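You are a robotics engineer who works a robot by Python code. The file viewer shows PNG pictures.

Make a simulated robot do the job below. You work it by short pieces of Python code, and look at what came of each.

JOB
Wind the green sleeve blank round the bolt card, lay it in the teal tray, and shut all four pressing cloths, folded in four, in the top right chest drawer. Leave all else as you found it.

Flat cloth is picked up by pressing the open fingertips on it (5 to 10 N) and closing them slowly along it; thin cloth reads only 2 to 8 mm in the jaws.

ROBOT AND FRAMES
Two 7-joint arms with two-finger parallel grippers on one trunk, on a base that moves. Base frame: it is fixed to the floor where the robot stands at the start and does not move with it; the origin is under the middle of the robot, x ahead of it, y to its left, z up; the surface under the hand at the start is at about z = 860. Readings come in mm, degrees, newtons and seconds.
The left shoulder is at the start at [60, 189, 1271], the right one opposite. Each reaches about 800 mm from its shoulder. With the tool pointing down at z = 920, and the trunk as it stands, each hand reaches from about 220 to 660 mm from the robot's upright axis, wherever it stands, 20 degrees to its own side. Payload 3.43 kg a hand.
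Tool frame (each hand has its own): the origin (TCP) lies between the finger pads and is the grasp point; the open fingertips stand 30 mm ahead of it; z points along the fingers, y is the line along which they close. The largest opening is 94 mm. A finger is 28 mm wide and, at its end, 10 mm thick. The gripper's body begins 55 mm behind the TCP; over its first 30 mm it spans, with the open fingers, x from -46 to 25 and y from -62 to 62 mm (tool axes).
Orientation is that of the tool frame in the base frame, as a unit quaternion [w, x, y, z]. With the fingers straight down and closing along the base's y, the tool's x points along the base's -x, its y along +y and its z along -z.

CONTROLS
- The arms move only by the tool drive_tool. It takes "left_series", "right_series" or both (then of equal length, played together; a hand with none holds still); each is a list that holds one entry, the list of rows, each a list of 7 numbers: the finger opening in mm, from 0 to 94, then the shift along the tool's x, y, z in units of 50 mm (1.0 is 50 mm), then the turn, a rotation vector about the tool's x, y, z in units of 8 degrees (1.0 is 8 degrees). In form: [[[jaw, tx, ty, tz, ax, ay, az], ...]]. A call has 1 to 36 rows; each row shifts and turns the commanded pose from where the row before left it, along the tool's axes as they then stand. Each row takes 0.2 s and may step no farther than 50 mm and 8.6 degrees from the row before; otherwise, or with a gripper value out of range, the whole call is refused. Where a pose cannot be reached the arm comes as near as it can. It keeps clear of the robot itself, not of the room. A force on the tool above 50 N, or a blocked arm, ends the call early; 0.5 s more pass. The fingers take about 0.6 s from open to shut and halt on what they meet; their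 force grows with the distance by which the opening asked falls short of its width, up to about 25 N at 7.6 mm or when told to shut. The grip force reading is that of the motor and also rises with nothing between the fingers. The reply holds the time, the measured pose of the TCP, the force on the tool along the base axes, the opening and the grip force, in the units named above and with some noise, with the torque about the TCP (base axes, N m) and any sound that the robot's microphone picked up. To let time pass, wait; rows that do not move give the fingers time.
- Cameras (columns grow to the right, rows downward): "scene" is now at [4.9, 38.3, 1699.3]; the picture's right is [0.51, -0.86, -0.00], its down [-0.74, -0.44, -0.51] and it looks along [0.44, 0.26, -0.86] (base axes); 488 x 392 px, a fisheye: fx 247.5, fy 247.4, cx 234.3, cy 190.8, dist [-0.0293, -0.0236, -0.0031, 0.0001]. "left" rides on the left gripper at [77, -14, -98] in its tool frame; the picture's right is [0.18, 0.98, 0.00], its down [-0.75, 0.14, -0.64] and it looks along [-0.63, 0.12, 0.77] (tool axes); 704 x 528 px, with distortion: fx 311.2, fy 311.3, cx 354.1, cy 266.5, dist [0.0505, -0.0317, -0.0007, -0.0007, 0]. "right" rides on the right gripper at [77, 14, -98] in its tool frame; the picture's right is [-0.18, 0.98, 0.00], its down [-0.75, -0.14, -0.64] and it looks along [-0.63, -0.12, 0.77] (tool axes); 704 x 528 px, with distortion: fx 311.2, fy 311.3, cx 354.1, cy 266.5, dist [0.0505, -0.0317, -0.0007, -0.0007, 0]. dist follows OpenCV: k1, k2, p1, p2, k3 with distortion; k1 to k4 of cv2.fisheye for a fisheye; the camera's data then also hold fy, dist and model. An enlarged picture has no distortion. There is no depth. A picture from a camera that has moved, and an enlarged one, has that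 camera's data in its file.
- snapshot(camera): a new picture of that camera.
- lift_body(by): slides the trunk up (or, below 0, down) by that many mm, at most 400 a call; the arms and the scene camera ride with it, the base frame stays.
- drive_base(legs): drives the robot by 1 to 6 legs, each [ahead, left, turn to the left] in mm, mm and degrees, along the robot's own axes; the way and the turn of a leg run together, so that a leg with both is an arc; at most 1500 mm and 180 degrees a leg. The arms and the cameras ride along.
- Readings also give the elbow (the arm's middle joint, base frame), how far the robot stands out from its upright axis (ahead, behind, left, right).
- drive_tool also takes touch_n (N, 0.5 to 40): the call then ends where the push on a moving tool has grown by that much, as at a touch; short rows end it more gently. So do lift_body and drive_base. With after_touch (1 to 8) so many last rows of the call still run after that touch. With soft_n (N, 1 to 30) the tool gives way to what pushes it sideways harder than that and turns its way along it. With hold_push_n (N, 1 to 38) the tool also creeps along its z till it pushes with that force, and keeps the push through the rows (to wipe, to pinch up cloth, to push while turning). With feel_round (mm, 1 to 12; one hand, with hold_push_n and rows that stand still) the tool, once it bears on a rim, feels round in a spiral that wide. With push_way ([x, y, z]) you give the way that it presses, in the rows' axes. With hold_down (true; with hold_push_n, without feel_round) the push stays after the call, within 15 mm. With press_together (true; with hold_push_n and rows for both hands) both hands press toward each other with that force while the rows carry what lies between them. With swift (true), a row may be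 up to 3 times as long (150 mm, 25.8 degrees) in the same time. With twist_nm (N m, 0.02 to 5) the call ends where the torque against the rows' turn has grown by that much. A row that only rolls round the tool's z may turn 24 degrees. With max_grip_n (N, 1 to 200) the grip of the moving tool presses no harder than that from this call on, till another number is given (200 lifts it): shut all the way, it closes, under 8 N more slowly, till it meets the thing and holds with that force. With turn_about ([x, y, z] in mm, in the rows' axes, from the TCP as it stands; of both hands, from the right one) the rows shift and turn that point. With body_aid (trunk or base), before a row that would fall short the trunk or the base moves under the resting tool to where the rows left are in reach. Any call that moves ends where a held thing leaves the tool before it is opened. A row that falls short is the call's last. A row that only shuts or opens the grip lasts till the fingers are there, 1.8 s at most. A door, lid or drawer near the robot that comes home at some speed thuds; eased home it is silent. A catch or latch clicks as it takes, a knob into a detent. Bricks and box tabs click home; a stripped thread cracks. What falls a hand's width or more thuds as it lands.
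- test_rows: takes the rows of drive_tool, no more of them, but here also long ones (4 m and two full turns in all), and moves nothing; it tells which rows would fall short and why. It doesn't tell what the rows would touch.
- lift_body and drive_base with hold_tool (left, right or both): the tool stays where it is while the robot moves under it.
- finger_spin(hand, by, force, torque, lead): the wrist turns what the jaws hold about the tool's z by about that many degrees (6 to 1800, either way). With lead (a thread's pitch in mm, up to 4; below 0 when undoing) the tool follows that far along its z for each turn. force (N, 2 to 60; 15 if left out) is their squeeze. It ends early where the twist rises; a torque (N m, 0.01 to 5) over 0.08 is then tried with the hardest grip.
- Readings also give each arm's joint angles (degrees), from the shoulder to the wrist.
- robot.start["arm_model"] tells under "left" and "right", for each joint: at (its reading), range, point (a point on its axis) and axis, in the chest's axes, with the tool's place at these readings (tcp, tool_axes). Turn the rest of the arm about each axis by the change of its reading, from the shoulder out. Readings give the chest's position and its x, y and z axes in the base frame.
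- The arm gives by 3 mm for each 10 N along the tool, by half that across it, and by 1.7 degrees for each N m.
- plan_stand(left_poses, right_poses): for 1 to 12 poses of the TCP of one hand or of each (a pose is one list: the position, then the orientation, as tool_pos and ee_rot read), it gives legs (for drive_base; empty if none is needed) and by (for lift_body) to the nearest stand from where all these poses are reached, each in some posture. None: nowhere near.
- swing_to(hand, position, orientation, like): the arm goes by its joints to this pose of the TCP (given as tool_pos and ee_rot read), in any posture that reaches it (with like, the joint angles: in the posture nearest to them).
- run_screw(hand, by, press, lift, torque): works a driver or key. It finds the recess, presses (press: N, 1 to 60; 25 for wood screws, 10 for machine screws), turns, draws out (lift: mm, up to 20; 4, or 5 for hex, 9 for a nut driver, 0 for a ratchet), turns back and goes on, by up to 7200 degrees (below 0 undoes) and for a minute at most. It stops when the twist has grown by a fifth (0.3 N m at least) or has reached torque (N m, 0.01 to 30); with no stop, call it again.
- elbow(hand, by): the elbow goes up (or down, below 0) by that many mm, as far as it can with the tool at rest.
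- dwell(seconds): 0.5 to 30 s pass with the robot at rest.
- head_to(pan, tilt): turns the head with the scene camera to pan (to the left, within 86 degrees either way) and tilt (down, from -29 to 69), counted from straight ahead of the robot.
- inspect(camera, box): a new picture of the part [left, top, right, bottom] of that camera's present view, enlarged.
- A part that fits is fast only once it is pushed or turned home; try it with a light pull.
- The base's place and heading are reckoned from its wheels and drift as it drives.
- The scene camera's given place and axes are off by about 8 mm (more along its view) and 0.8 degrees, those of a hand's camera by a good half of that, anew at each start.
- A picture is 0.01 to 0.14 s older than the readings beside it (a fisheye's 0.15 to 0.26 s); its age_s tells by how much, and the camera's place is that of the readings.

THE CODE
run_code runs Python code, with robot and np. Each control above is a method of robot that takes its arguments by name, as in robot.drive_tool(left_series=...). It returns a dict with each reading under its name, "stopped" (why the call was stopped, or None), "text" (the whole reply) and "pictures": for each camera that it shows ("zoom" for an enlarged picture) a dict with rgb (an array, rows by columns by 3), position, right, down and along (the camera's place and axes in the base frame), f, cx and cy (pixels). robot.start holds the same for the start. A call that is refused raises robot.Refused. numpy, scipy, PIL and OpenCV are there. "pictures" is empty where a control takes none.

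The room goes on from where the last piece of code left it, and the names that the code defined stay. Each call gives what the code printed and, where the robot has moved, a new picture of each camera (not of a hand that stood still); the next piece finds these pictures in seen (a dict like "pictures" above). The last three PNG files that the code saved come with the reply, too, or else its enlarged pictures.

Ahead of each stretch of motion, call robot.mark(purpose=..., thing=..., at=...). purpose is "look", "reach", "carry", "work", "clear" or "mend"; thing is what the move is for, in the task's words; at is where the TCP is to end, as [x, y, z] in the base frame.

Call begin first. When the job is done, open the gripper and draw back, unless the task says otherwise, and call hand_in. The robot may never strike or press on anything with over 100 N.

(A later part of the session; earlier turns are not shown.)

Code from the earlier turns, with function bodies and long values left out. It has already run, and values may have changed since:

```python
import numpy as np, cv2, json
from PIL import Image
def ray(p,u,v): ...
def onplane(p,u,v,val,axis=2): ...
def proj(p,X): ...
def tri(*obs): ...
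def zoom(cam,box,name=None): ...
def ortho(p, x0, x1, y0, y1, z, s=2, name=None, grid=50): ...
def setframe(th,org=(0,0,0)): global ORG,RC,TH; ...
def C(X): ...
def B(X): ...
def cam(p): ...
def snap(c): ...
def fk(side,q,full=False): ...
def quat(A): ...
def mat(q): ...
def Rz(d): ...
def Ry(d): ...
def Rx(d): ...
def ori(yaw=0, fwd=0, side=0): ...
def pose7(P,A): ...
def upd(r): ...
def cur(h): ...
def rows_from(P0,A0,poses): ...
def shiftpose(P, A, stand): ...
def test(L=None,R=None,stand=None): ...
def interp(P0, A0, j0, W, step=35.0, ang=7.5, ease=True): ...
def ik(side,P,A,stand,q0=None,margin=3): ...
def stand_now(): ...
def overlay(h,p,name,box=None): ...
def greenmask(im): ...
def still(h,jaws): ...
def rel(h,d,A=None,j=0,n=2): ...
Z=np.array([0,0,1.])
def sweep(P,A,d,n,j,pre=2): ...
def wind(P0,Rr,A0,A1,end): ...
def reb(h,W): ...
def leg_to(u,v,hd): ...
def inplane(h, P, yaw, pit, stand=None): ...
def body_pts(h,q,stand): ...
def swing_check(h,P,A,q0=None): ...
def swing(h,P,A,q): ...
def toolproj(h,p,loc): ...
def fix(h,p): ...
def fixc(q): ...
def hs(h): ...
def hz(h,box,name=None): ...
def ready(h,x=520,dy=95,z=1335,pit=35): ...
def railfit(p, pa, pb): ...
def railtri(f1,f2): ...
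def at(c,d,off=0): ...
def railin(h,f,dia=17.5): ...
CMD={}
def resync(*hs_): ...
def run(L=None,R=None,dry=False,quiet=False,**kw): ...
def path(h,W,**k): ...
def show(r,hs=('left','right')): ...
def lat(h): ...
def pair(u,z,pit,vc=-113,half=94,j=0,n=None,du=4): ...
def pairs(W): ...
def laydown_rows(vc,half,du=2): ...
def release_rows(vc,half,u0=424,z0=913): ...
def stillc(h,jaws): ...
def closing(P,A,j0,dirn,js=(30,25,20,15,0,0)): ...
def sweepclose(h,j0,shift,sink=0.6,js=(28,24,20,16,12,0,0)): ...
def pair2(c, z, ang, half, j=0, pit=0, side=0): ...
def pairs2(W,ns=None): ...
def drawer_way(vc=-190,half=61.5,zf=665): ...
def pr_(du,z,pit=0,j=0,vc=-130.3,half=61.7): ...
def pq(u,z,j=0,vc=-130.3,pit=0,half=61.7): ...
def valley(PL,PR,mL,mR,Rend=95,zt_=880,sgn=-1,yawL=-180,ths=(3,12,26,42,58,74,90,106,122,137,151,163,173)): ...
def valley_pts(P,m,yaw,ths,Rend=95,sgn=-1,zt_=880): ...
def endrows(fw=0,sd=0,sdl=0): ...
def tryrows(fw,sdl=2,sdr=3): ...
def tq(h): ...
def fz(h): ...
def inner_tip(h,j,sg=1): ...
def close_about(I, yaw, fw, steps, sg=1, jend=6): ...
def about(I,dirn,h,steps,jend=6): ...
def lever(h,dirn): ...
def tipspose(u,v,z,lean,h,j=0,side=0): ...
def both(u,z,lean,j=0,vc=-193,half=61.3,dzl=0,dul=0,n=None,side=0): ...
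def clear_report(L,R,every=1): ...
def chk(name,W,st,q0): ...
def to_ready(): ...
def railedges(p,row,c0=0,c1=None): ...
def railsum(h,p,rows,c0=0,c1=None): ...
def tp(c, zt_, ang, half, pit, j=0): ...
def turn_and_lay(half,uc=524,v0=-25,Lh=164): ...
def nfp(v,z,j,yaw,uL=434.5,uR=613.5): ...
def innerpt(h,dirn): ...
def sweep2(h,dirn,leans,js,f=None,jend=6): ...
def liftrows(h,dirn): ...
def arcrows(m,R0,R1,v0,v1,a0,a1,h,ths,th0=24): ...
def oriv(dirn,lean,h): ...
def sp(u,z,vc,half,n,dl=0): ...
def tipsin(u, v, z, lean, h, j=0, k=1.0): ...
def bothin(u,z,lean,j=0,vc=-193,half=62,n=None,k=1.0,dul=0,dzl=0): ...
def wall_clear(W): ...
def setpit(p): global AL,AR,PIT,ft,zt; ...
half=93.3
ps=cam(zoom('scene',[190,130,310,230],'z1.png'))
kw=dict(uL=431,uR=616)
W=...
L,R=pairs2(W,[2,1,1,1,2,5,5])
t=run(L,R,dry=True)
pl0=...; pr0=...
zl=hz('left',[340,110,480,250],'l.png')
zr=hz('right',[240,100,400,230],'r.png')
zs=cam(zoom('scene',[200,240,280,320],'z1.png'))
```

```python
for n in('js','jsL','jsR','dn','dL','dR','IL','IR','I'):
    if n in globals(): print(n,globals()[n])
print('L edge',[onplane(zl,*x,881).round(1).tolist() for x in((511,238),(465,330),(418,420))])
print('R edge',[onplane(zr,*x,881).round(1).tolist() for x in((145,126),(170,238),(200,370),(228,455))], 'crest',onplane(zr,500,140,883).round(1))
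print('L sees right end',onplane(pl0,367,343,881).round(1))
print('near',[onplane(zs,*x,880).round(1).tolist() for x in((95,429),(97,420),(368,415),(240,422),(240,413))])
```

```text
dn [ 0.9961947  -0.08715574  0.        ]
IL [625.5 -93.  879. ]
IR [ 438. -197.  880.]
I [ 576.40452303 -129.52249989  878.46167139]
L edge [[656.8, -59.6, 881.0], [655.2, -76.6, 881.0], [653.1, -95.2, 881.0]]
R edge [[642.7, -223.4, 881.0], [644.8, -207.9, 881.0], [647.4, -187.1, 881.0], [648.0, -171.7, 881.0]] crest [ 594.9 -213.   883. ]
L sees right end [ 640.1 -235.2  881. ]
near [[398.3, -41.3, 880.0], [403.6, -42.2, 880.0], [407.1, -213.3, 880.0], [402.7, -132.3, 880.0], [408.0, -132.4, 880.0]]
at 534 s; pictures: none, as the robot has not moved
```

```python
dn=np.array([np.cos(np.radians(-5)),np.sin(np.radians(-5)),0])
IL=np.array([622,-81,879.]);IR=np.array([616,-202,879.]);jL,jR=36,33
robot.mark(purpose='reach',thing='red pressing cloth (far edge, both layers)',at=list(B([636,-143,908])))
wl=about(IL,dn,'left',[(jL,3,22),(jL,3,6)]);wr=about(IR,dn,'right',[(jR,3,22),(jR,3,6)])
L=path('left',[wl[0]+(2,),wl[1]+(1,)]);R=path('right',[wr[0]+(2,),wr[1]+(1,)])
t=run(L,R,dry=True)
if 'every row' in t:
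    r=run(L,R)
    T0={h:tq(h) for h in('left','right')};FZ0={h:fz(h) for h in('left','right')}
    print(innerpt('left',dn).round(1),innerpt('right',dn).round(1))
    zl=hz('left',[260,120,480,280],'l.png');zr=hz('right',[240,120,460,280],'r.png')
```

```text
3 rows: every row is in reach
t 534.7 stopped: None
left P [642.4 -82.7 914.8] z [-0.05  0.   -1.  ] w 35.5 gf 0.1 F [0.1 0.2 0.1] q [-17  80  10  40   1  53 -79]
right P [ 634.  -204.2  913.9] z [-0.05  0.   -1.  ] w 34.5 gf 0.1 F [-0.   0.9 -0.5] q [-11  73  13  51   1  46 -75]
[623.3 -81.1 885.7] [ 615.3 -202.6  884.8]
at 535 s; pictures: scene, right, left, l.png, r.png
```

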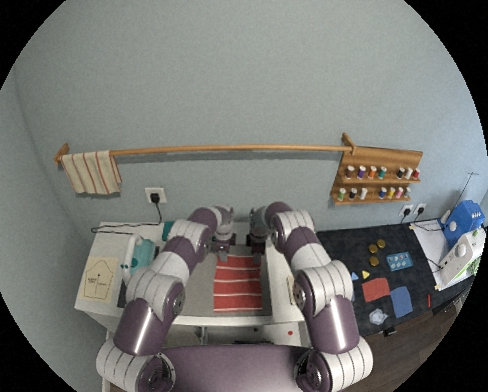

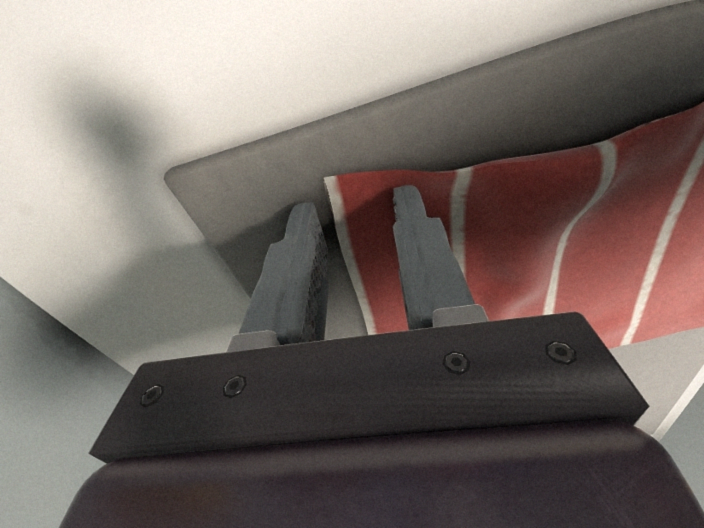

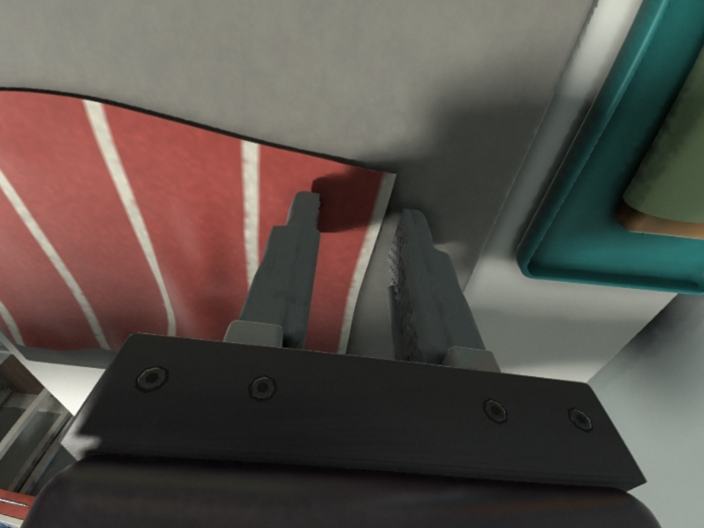

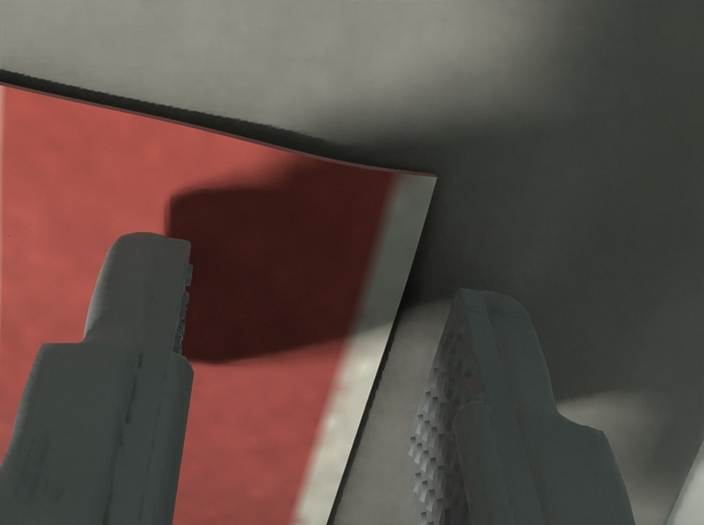

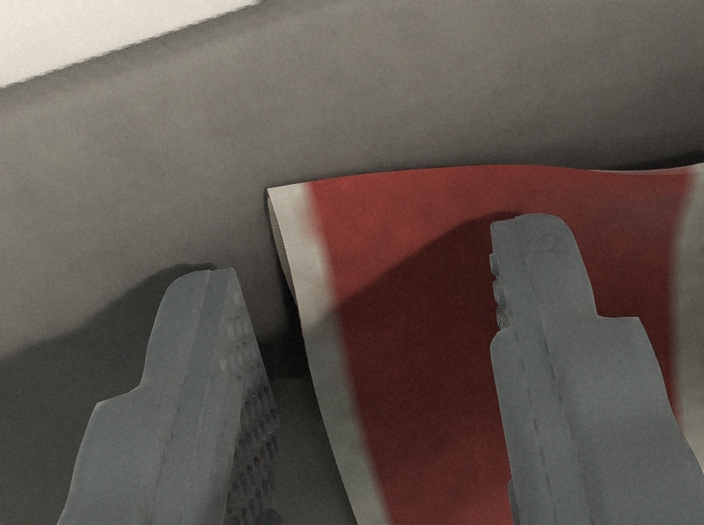

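```python
IL=np.array([620,-81,879.]);IR=np.array([614.5,-202,879.])
wl=about(IL,dn,'left',[(jL,3,2.5)]);wr=about(IR,dn,'right',[(jR,3,2.5)])
t=run(wl+about(IL,dn,'left',[(jL,3,-4)]),wr+about(IR,dn,'right',[(jR,3,-4)]),dry=True)
if 'every row' in t:
    r=run(wl*3,wr*3,hold_push_n=7)
    for h in('left','right'): print(h,lever(h,dn),innerpt(h,dn).round(1))
    zl=hz('left',[260,120,480,280],'l.png');zr=hz('right',[240,120,460,280],'r.png')
```

```text
2 rows: every row is in reach
t 535.6 stopped: None
left P [639.7 -82.2 906.2] z [-0.05  0.   -1.  ] w 35.2 gf 0.1 F [-0.4 -0.4  7. ] q [-17  81  10  40   1  52 -79]
right P [ 632.4 -204.4  907.5] z [-0.04  0.01 -1.  ] w 34.2 gf 0.1 F [-2.5  0.3  6.9] q [-11  74  13  50   1  45 -75]
left (np.float64(-8.9), array([-0.5, -0.6,  6.9])) [620.8 -80.6 877.1]
right (np.float64(24.5), array([-2.5, -0.6,  7.4])) [ 614.1 -202.7  878.3]
at 536 s; pictures: scene, right, left, l.png, r.png
```

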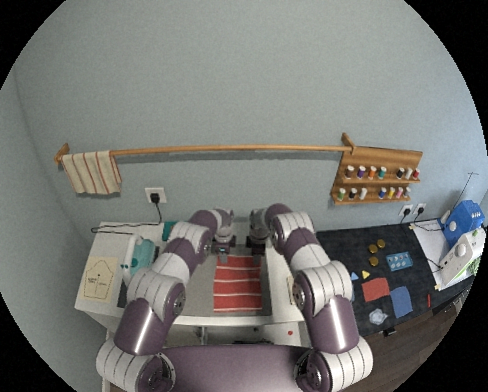

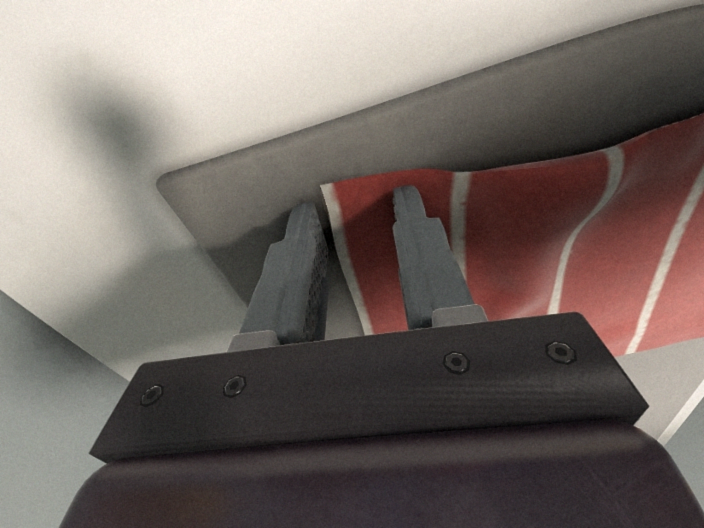

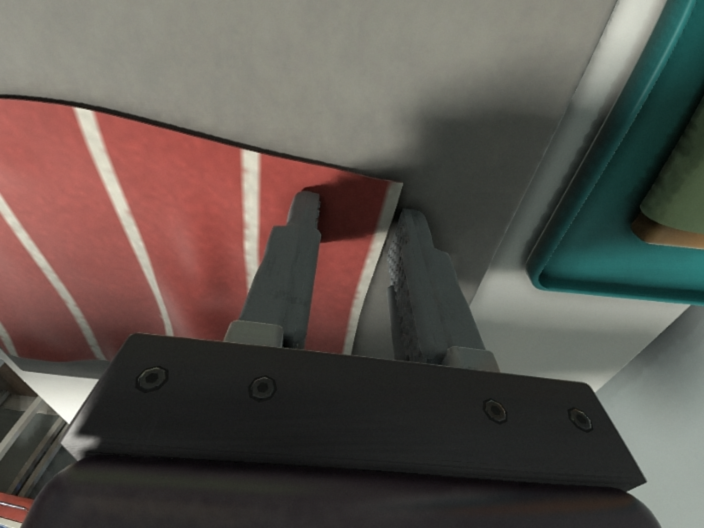

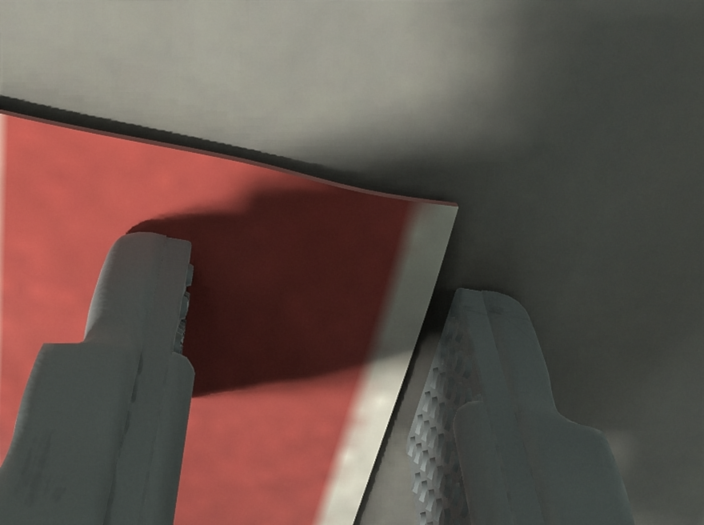

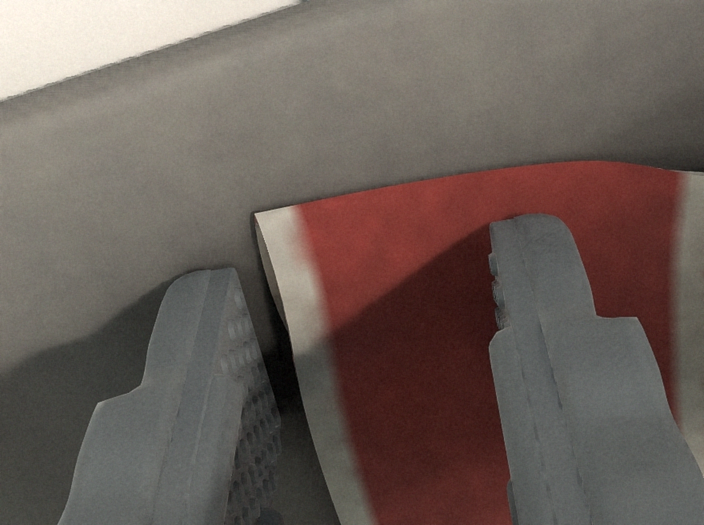

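```python
acc={'left':[],'right':[]}
for i in range(6):
    r=robot.snapshot(camera='left')
    if 'left_torque' in r:
        upd(r)
        for h in acc: acc[h].append(lever(h,dn)[0])
print(acc,T0,{h:tq(h) for h in acc})
```

```text
{'left': [], 'right': []} {'left': array([-0.06639122,  0.02433529, -0.02      ]), 'right': array([-0.12153595,  0.00538645,  0.        ])} {'left': array([0.05991707, 0.08949829, 0.02      ]), 'right': array([-0.06407531, -0.10906124,  0.01      ])}
at 536 s; pictures: none, as the robot has not moved
```

```python
robot.mark(purpose='work',thing='red pressing cloth (pinch both layers)',at=list(B([622,-142,908])))
L=sweep2('left',dn,(3.5,3.6,3.8,4.1,4.4,4.6,4.6,4.6),(35,30,25,19,13,7,0,0),f=7)
R=sweep2('right',dn,(2.1,2.2,2.5,3.0,3.6,4.2,4.4,4.4),(34,29,24,19,13,7,0,0),f=7)
r=run(L,R)
zl=hz('left',[260,120,480,280],'l.png');zr=hz('right',[240,120,460,280],'r.png')
```

```text
t 537.6 stopped: None
left P [628.2 -82.2 907.6] z [-0.08  0.01 -1.  ] w 6.5 gf 4.3 F [ 2.6 -1.7  5.4] q [-17  78  12  43   1  52 -79]
right P [ 620.2 -201.7  908.8] z [-0.08  0.01 -1.  ] w 3.0 gf 24.9 F [0.9 3.7 3.8] q [-11  72  14  52   2  46 -75]
at 538 s; pictures: scene, right, left, l.png, r.png
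```

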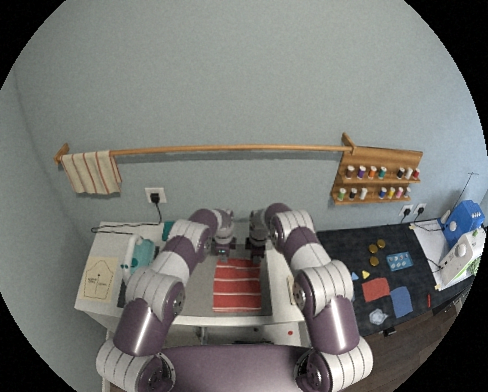

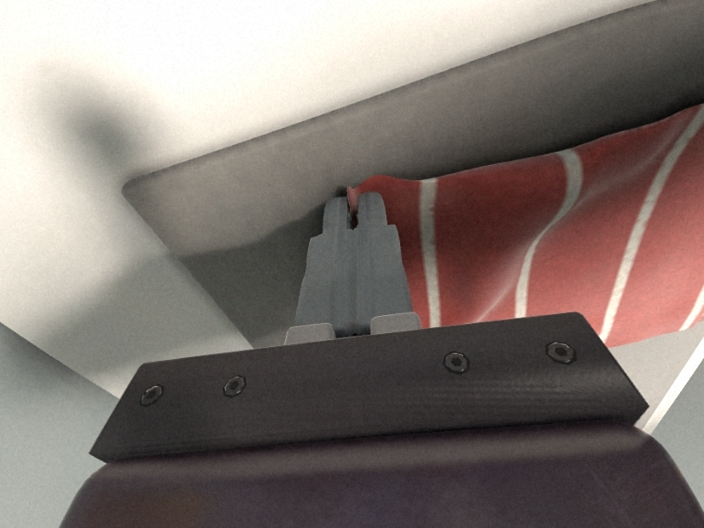

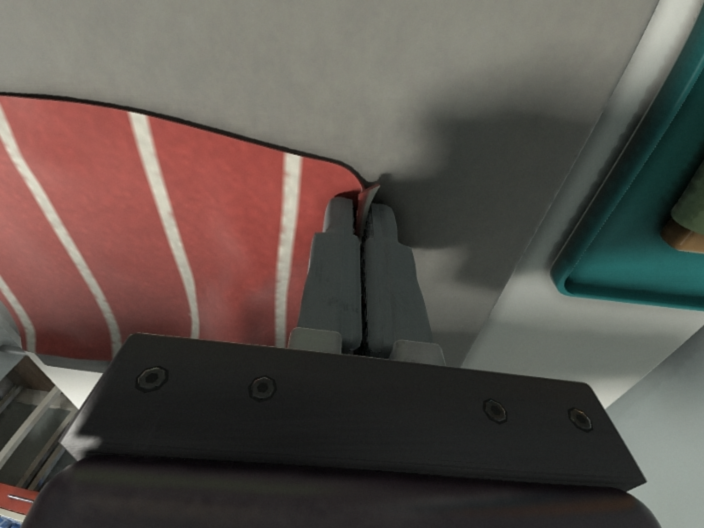

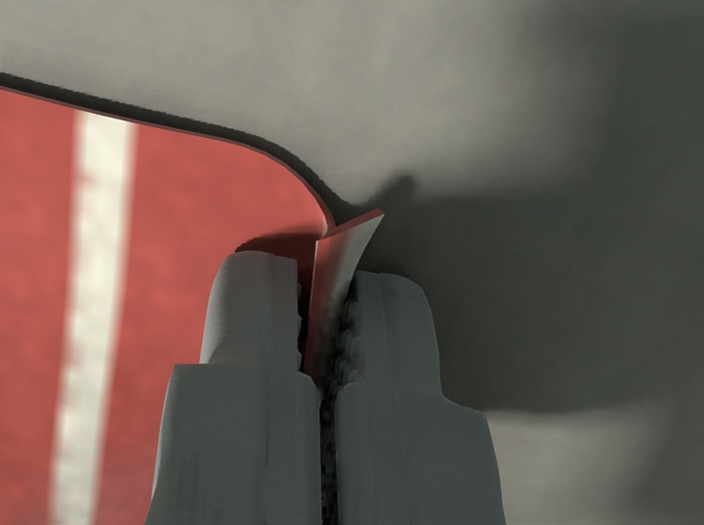

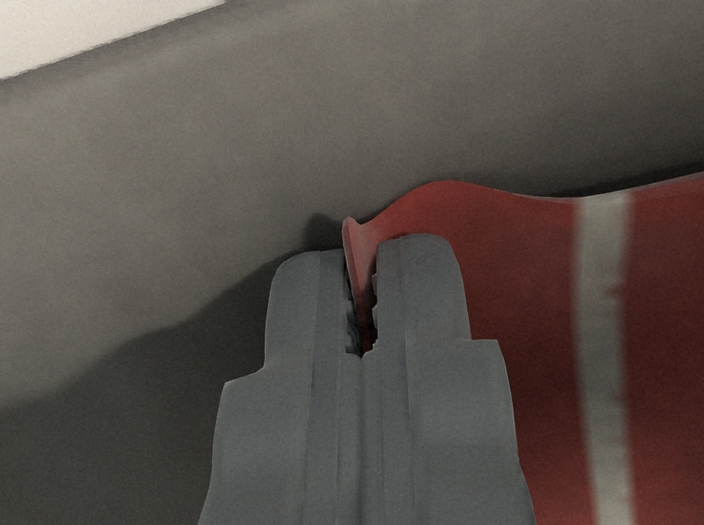

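```python
robot.mark(purpose='carry',thing='red pressing cloth',at=list(B([610,-142,950])))
wl0=(CMD['left'][0].copy(),CMD['left'][1],0);wr0=(CMD['right'][0].copy(),CMD['right'][1],0)
r=run([wl0],[wr0]);resync()
r=run(liftrows('left',dn),liftrows('right',dn))
zl=hz('left',[200,100,500,320],'l.png');zr=hz('right',[220,100,520,320],'r.png')
```

```text
t 538.0 stopped: None
left P [628.2 -82.2 907.6] z [-0.08  0.01 -1.  ] w 6.5 gf 4.4 F [ 2.6 -1.6  5.5] q [-17  78  12  43   1  52 -79]
right P [ 620.2 -201.7  908.8] z [-0.08  0.01 -1.  ] w 3.0 gf 24.6 F [0.7 3.6 4.1] q [-11  73  14  52   2  46 -75]
t 539.7 stopped: None
left P [613.4 -80.5 947.9] z [-0.  0. -1.] w 2.5 gf 24.9 F [0.2 0.1 0.1] q [-18  62  20  57   0  42 -77]
right P [ 606.9 -201.9  948.5] z [ 0.  0. -1.] w 2.8 gf 25.0 F [ 0.   0.5 -0.6] q [-12  59  20  65   0  36 -73]
at 540 s; pictures: scene, right, left, l.png, r.png
```

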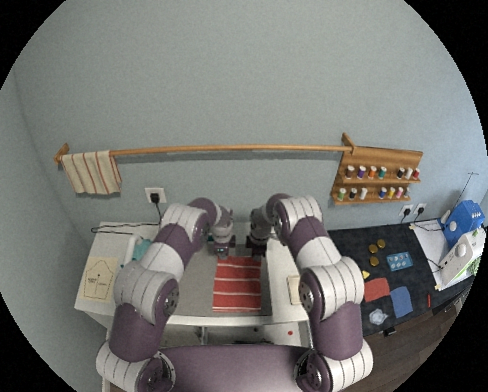

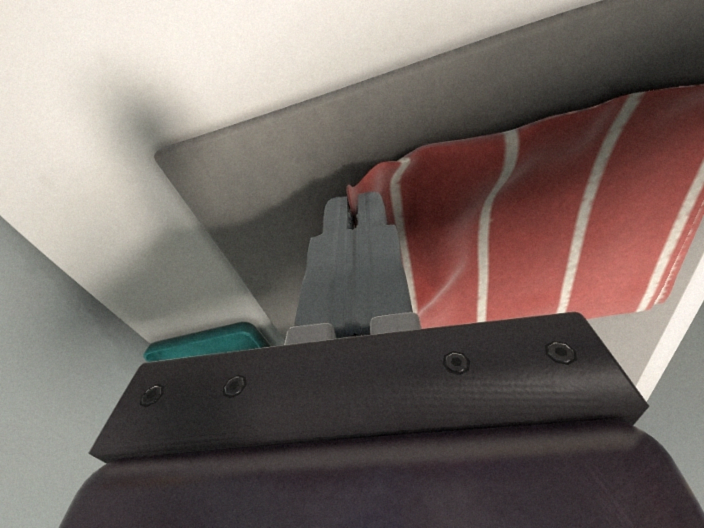

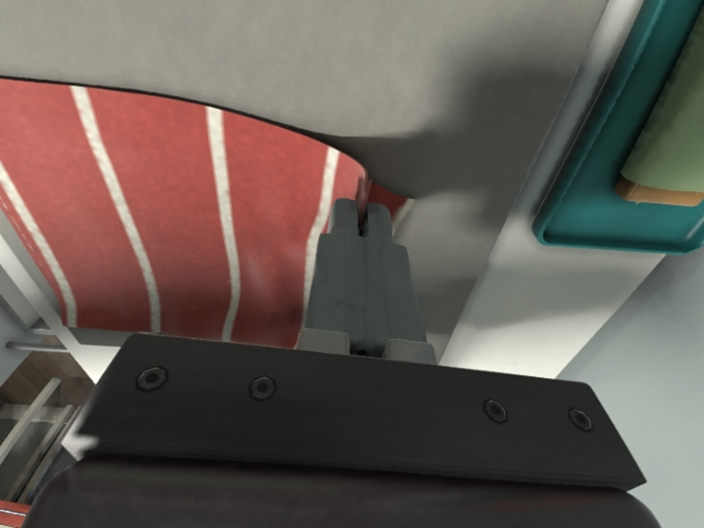

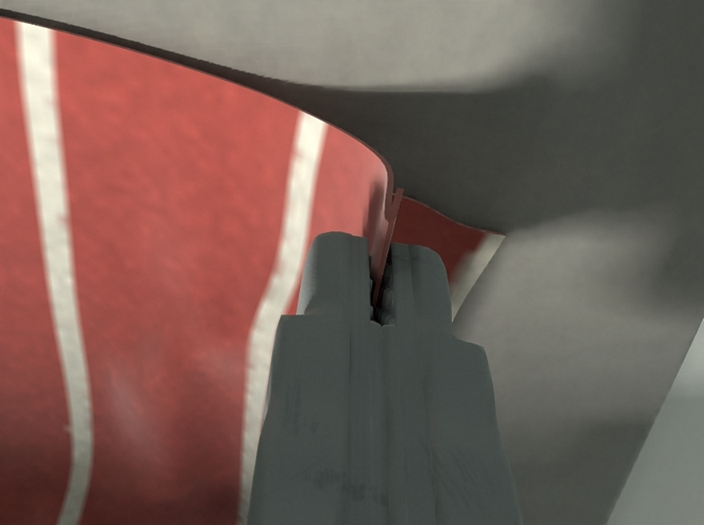

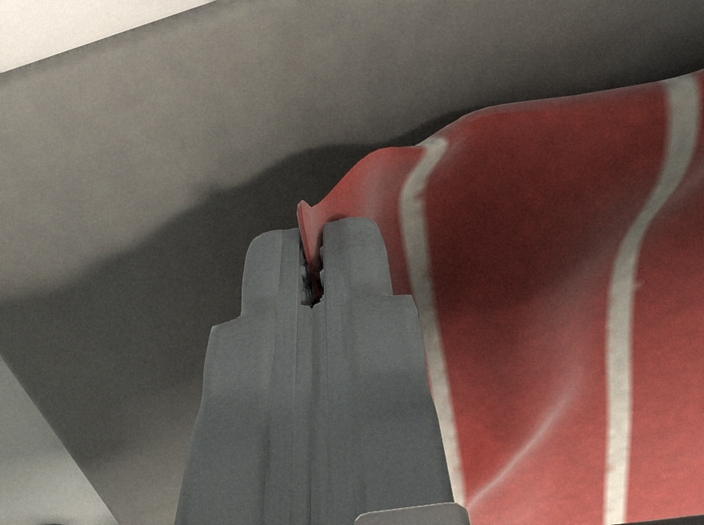

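```python
print([onplane(zl,*x,879).round(1).tolist() for x in((505,234),(480,272),(455,315),(450,220),(403,195))])
pl0=hs('left');pr0=hs('right')
zs=cam(zoom('scene',[200,240,280,320],'z1.png'))
a=ortho(pl0,380,700,-260,0,880,2);b=ortho(zs,380,700,-260,0,880,2);Image.fromarray(np.hstack([a,b])).save('o.png')
```

```text
[[649.4, -85.8, 879.0], [645.4, -97.1, 879.0], [641.3, -110.8, 879.0], [635.1, -83.4, 879.0], [622.8, -78.0, 879.0]]
at 540 s; pictures: z1.png, o.png
```

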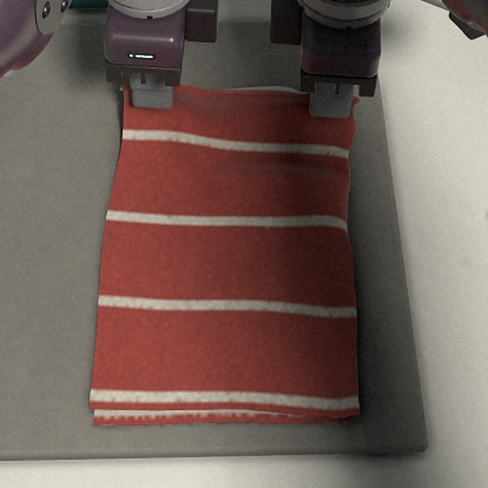

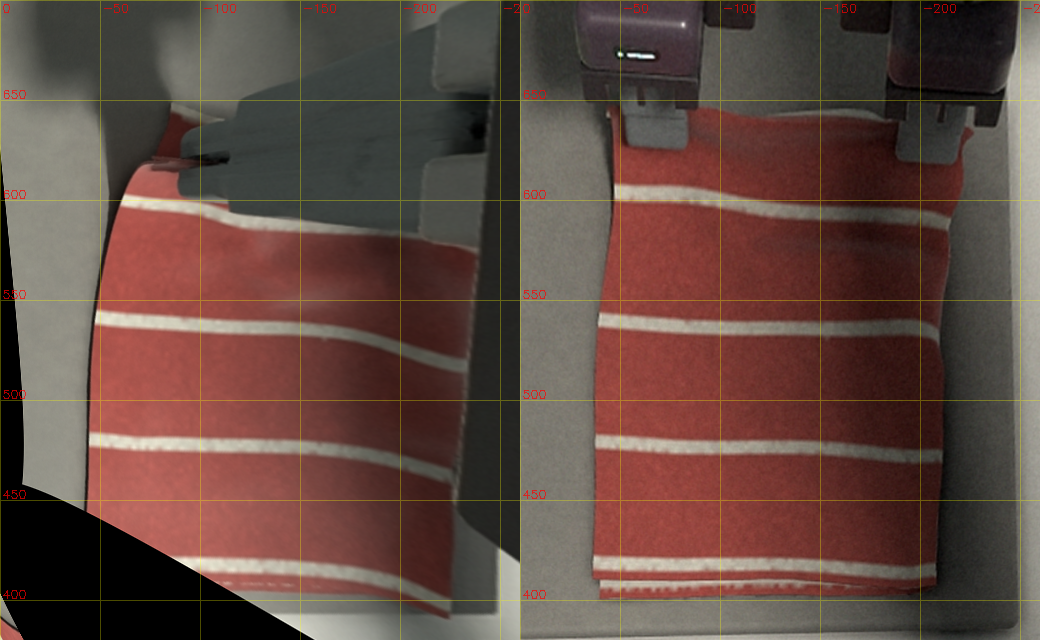

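```python
def sidelean(w,s):
    P,A,j=w[:3];T=P+30*A[:,2];A2=Rx(s)@A;return (T-30*A2[:,2],A2,j)+tuple(w[3:])
for vl,s in((-92,6),(-98,8),(-98,12),(-103,12)):
    wl=about(np.array([614,vl,879.]),dn,'left',[(36,3,0)])
    wr=[sidelean((np.array([620,-202,912.]),oriv(dn,0,'right'),0),s)]
    print(vl,s,test(wl,wr,None)[:260])
st=(-214,-170,0,1268)
for hf,s in((55,3),(52,4),(52,6),(50,7)):
    out=[]
    for u_,z_,ln in((222,1010,0),(319,797,22),(265,750,3),(244,705,-5),(228,694,-10)):
        a,b=bothin(u_,z_,ln,half=hf) if False else (None,None)
    break
```

```text
-92 6 every row is in reach
-98 8 every row is in reach
-98 12 every row is in reach
-103 12 every row is in reach
at 540 s; pictures: scene
```

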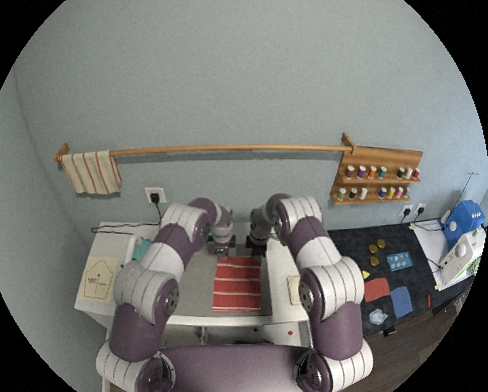

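```python
robot.mark(purpose='mend',thing='red pressing cloth (lower layer missed by the left hand)',at=list(B([636,-98,925])))
A0L=oriv(dn,0,'left');A0R=oriv(dn,0,'right')
wr=sidelean((np.array([623,-202,913.5]),A0R,0),10)
L=path('left',[([625,-82,915],oriv(dn,2,'left'),0,2),about(np.array([621,-82,879.]),dn,'left',[(20,3,6)])[0]+(1,),about(np.array([620,-82,879.]),dn,'left',[(40,3,7)])[0]+(2,),about(np.array([617,-90,879.]),dn,'left',[(40,3,20)])[0]+(1,),about(np.array([615,-97,879.]),dn,'left',[(40,3,20)])[0]+(1,)])
R=path('right',[wr+(2,),wr+(5,)])
t=run(L,R,dry=True)
if 'every row' in t:
    r=run(L,R)
    zl=hz('left',[220,100,500,310],'l.png');zr=hz('right',[220,100,520,320],'r.png')
```

```text
7 rows: every row is in reach
t 541.5 stopped: None
left P [637.  -99.2 927.5] z [-0.06  0.   -1.  ] w 40.5 gf 0.0 F [-0.2 -0.1  0.1] q [-19  77  10  42   1  54 -77]
right P [ 623.4 -208.3  913. ] z [ 0.    0.17 -0.99] w 2.8 gf 24.4 F [-0.3  0.1 -0.2] q [ -7  66  19  58  16  36 -91]
at 541 s; pictures: scene, right, left, l.png, r.png
```

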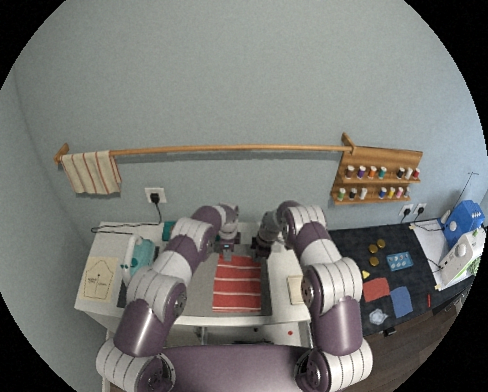

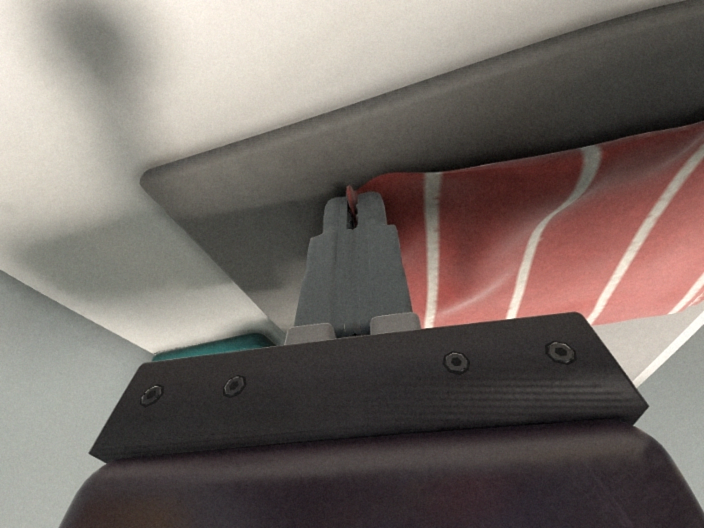

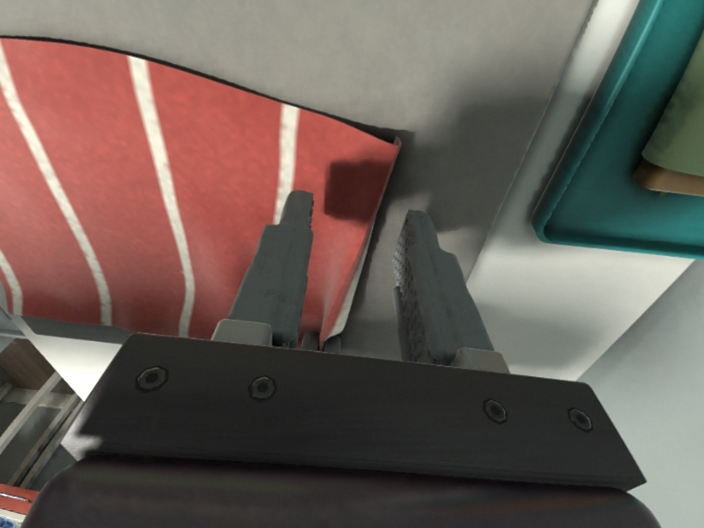

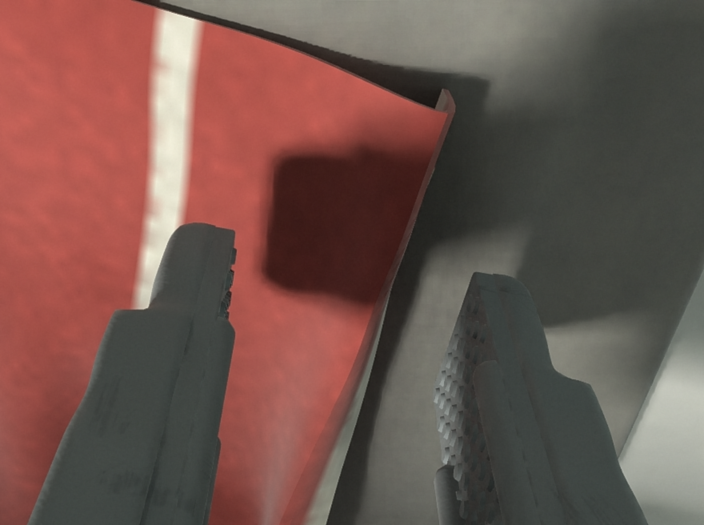

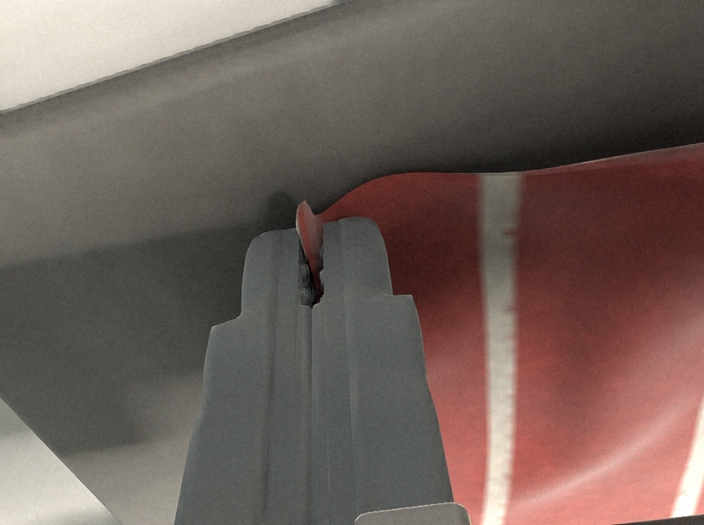

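```python
for nm,px in(('foot corner',(443,89)),('ridge corner',(447,112)),('edge mid',(395,280)),('edge far',(328,522)),('stripe',(178,12))):
    print(nm,[onplane(zl,*px,z).round(1).tolist() for z in(879,886,892)])
zs=cam(zoom('scene',[205,235,275,305],'z1.png'))
z3=hz('left',[300,240,400,360],'l.png')
z4=hz('left',[350,110,430,190],'r.png')
```

```text
foot corner [[649.3, -64.4, 879.0], [648.6, -62.3, 886.0], [648.0, -60.6, 892.0]]
ridge corner [[650.8, -68.3, 879.0], [650.0, -66.1, 886.0], [649.3, -64.2, 892.0]]
edge mid [[646.5, -104.0, 879.0], [645.9, -100.1, 886.0], [645.4, -96.7, 892.0]]
edge far [[639.5, -180.7, 879.0], [639.3, -173.1, 886.0], [639.0, -166.6, 892.0]]
stripe [[601.8, -57.2, 879.0], [603.3, -55.4, 886.0], [604.6, -54.0, 892.0]]
at 541 s; pictures: z1.png, l.png, r.png
```

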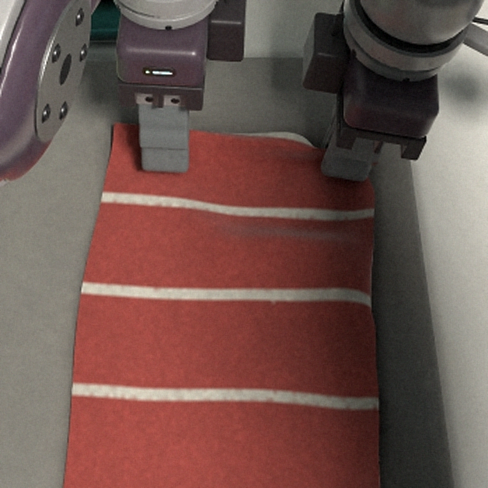

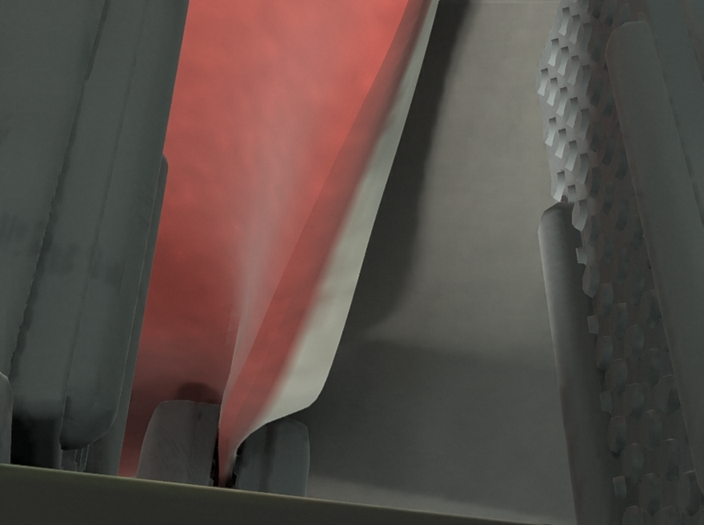

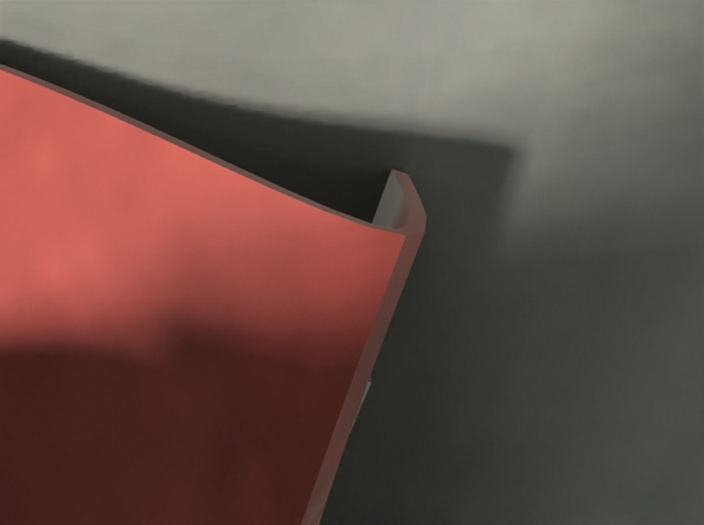

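```python
robot.mark(purpose='mend',thing='red pressing cloth (pinch both layers again)',at=list(B([632,-99,906])))
IL=np.array([614.5,-97,879.])
T0['left']=tq('left');FZ0['left']=fz('left')
wl=about(IL,dn,'left',[(36,3.6,10),(36,3.6,3)])
t=run(wl+about(IL,dn,'left',[(36,3.6,-4)]),None,dry=True)
if 'every row' in t:
    r=run(wl,None)
    T0['left']=tq('left');FZ0['left']=fz('left')
    r=run([wl[-1]]*3,None,hold_push_n=7)
    print(lever('left',dn),innerpt('left',dn).round(1))
    zl=hz('left',[260,120,480,280],'l.png')
```

```text
3 rows: every row is in reach
t 542.2 stopped: None
left P [634.7 -99.  910. ] z [-0.07  0.   -1.  ] w 36.5 gf 0.0 F [ 0.2 -0.   0.1] q [-19  81   9  39   1  54 -77]
t 543.1 stopped: None
left P [635.3 -99.  906.5] z [-0.06  0.   -1.  ] w 36.2 gf 0.0 F [-0.6 -0.1  6.6] q [-19  82   9  38   1  54 -77]
(np.float64(27.6), array([-0.8, -0. ,  6.5])) [615.5 -97.5 877.6]
at 543 s; pictures: scene, left, l.png
```

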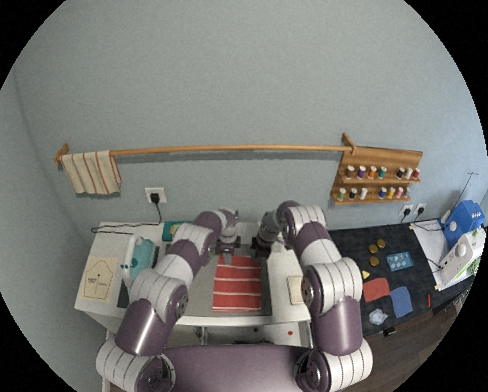

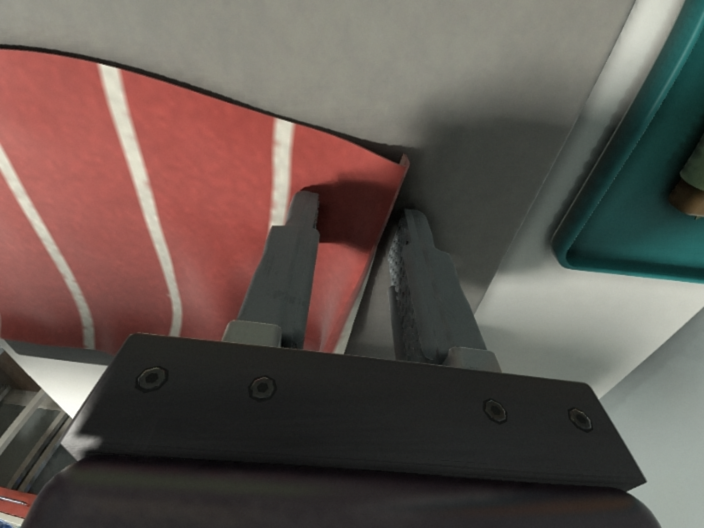

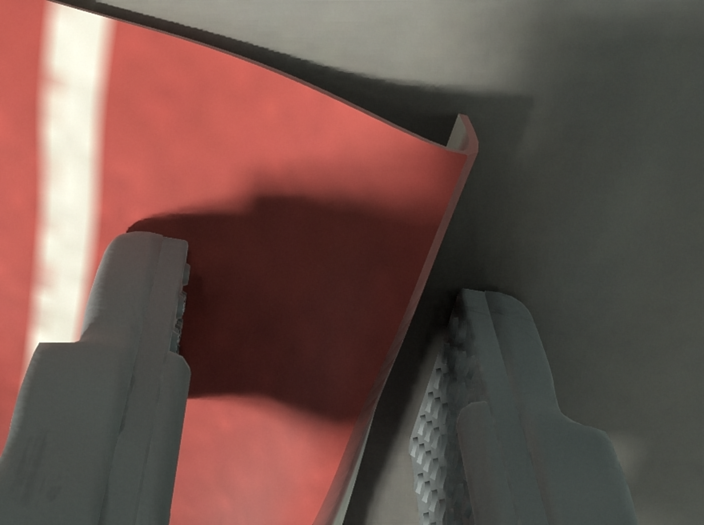

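```python
L=sweep2('left',dn,(3.1,3.2,3.5,3.9,4.3,4.6,4.6,4.6),(36,31,26,20,14,8,0,0),f=6.5)
r=run(L,None)
zl=hz('left',[260,120,480,280],'l.png')
```

```text
t 544.8 stopped: None
left P [621.  -97.9 907.4] z [-0.08  0.01 -1.  ] w 3.0 gf 23.4 F [ 2.4 -0.9  4.2] q [-19  78  12  43   2  51 -77]
at 545 s; pictures: scene, left, l.png
```

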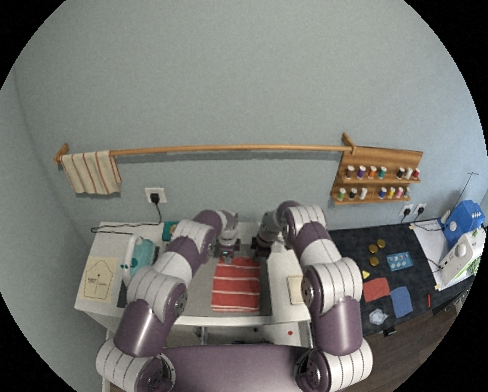

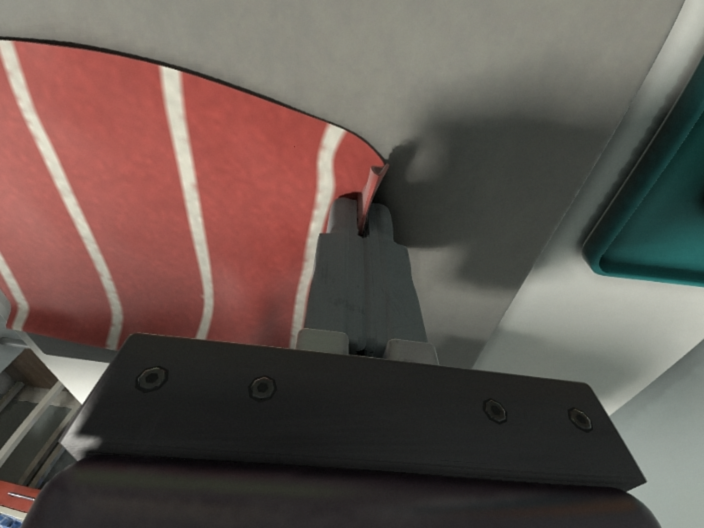

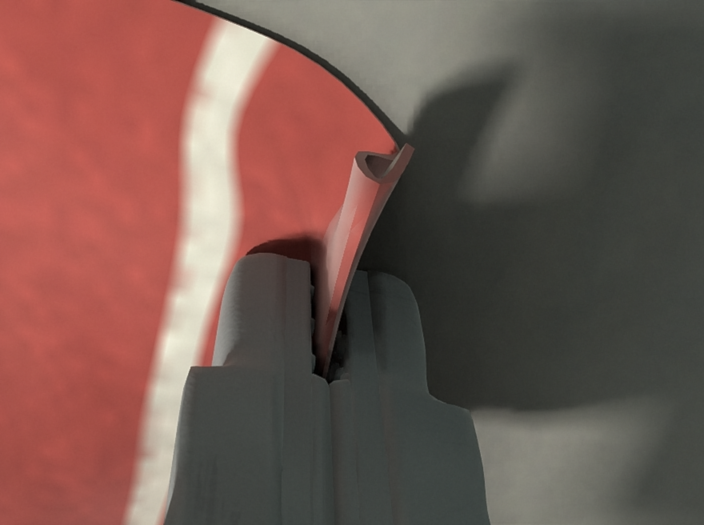

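```python
resync()
def tipw(T,A,j=0,n=None):
    w=(np.array(T,float)-30*A[:,2],A,j);return w+(n,) if n else w
robot.mark(purpose='carry',thing='red pressing cloth',at=list(B([608,-150,952])))
P,A=cur('left')
L=path('left',[(P+Z*5,A,0,1),tipw([614,-97.5,898],Rx(-2)@oriv(dn,2,'left'),0,1),tipw([605,-97,923],Rx(-5)@ori(-92),0,1)])
R=path('right',[tipw([621,-203,887],Rx(10)@A0R,0,1),tipw([616,-202.5,900],Rx(8)@A0R,0,1),tipw([605,-202,923],Rx(5)@ori(88),0,1)])
t=run(L,R,dry=True)
if 'every row' in t:
    r=run(L,R)
    zl=hz('left',[200,100,500,320],'l.png');zs=cam(zoom('scene',[200,240,280,320],'z1.png'))
```

```text
3 rows: every row is in reach
t 546.2 stopped: None
left P [604.6 -93.5 949.5] z [-0.01 -0.08 -1.  ] w 3.0 gf 23.0 F [ 0.5 -0.3 -0.3] q [-18  60  22  59   7  39 -80]
right P [ 605.4 -203.7  952.2] z [-0.01  0.08 -1.  ] w 2.8 gf 25.4 F [-0.4  0.4 -0.3] q [-10  57  21  66   8  36 -84]
at 546 s; pictures: scene, right, left, l.png, z1.png
```

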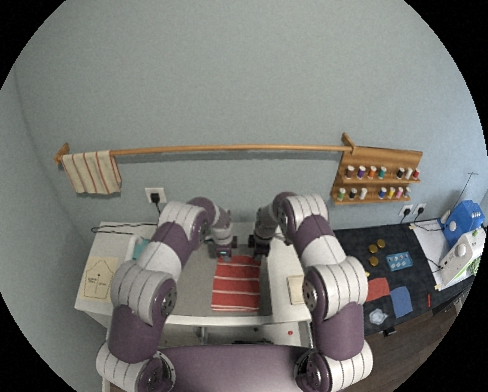

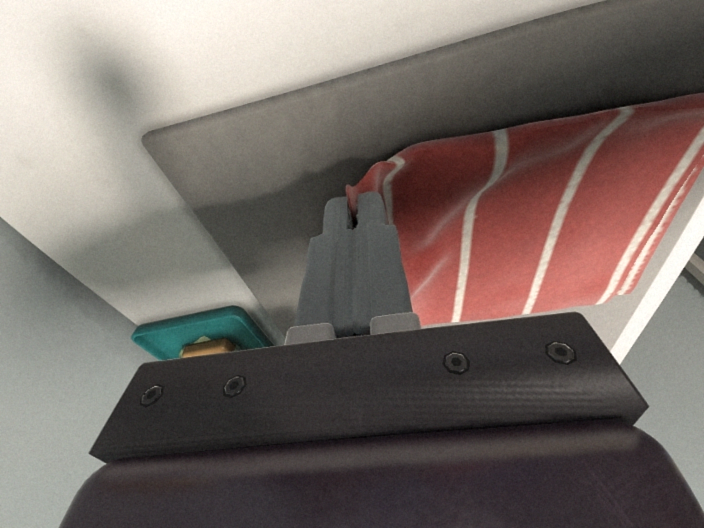

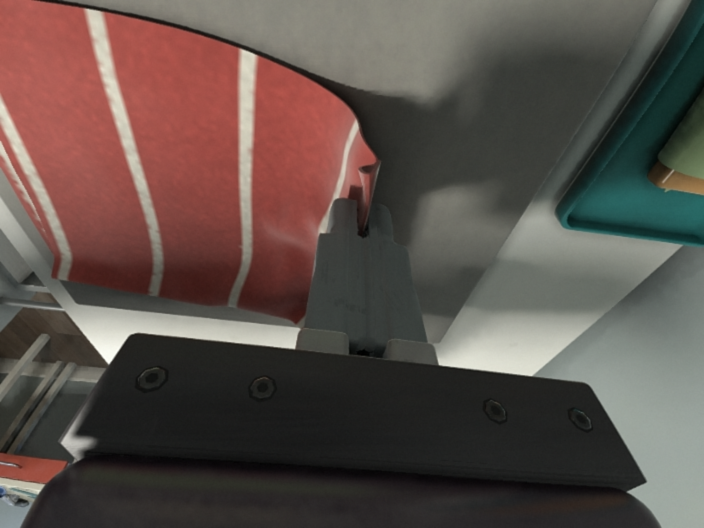

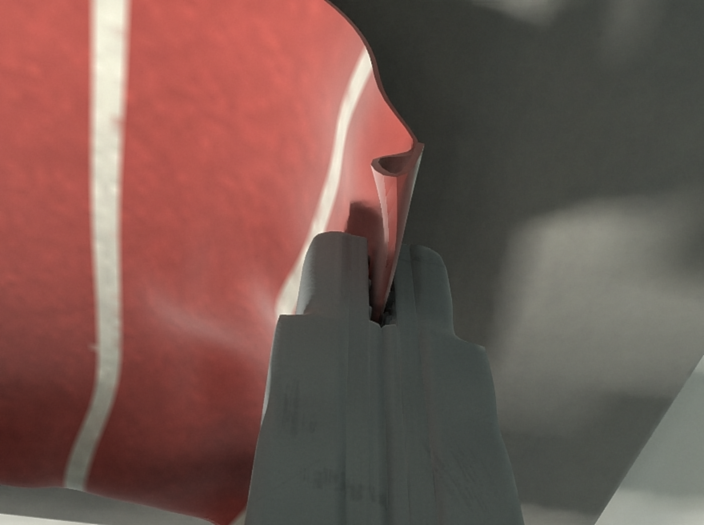

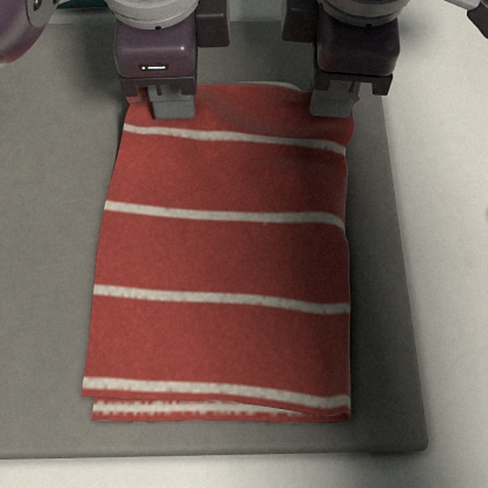

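```python
hf=52.3;SD=5
def pairt(u,vc,zt_,lean=0,j=0,n=None,hf_=None,sd=None):
    h_=hf_ or hf;s=SD if sd is None else sd
    return tipw([u,vc+h_,zt_],Rx(-s)@ori(-90,lean),j,n),tipw([u,vc-h_,zt_],Rx(s)@ori(90,lean),j,n)
robot.mark(purpose='carry',thing='red pressing cloth',at=list(B([228,-193,1160])))
W=[pairt(588,-148,962,n=2),pairt(560,-143,1022,n=2),pairt(532,-138,1082,n=2),pairt(511,-134,1130,n=3)]
L,R=pairs(W)
t=run(L,R,dry=True)
if 'every row' in t:
    r=run(L,R)
    zs=cam(zoom('scene',[185,200,295,310],'z1.png'))
```

```text
9 rows: every row is in reach
t 548.6 stopped: None
left P [ 510.9  -78.8 1160.3] z [ 0.   -0.09 -1.  ] w 3.0 gf 22.6 F [ 0.3 -0.2  0.2] q [-20  17  24  90   7  46 -75]
right P [ 512.7 -188.2 1159.6] z [-0.01  0.08 -1.  ] w 2.8 gf 24.8 F [-0.2  0.5 -0.6] q [-14  18  21  94   7  46 -80]
at 549 s; pictures: scene, right, left, z1.png
```

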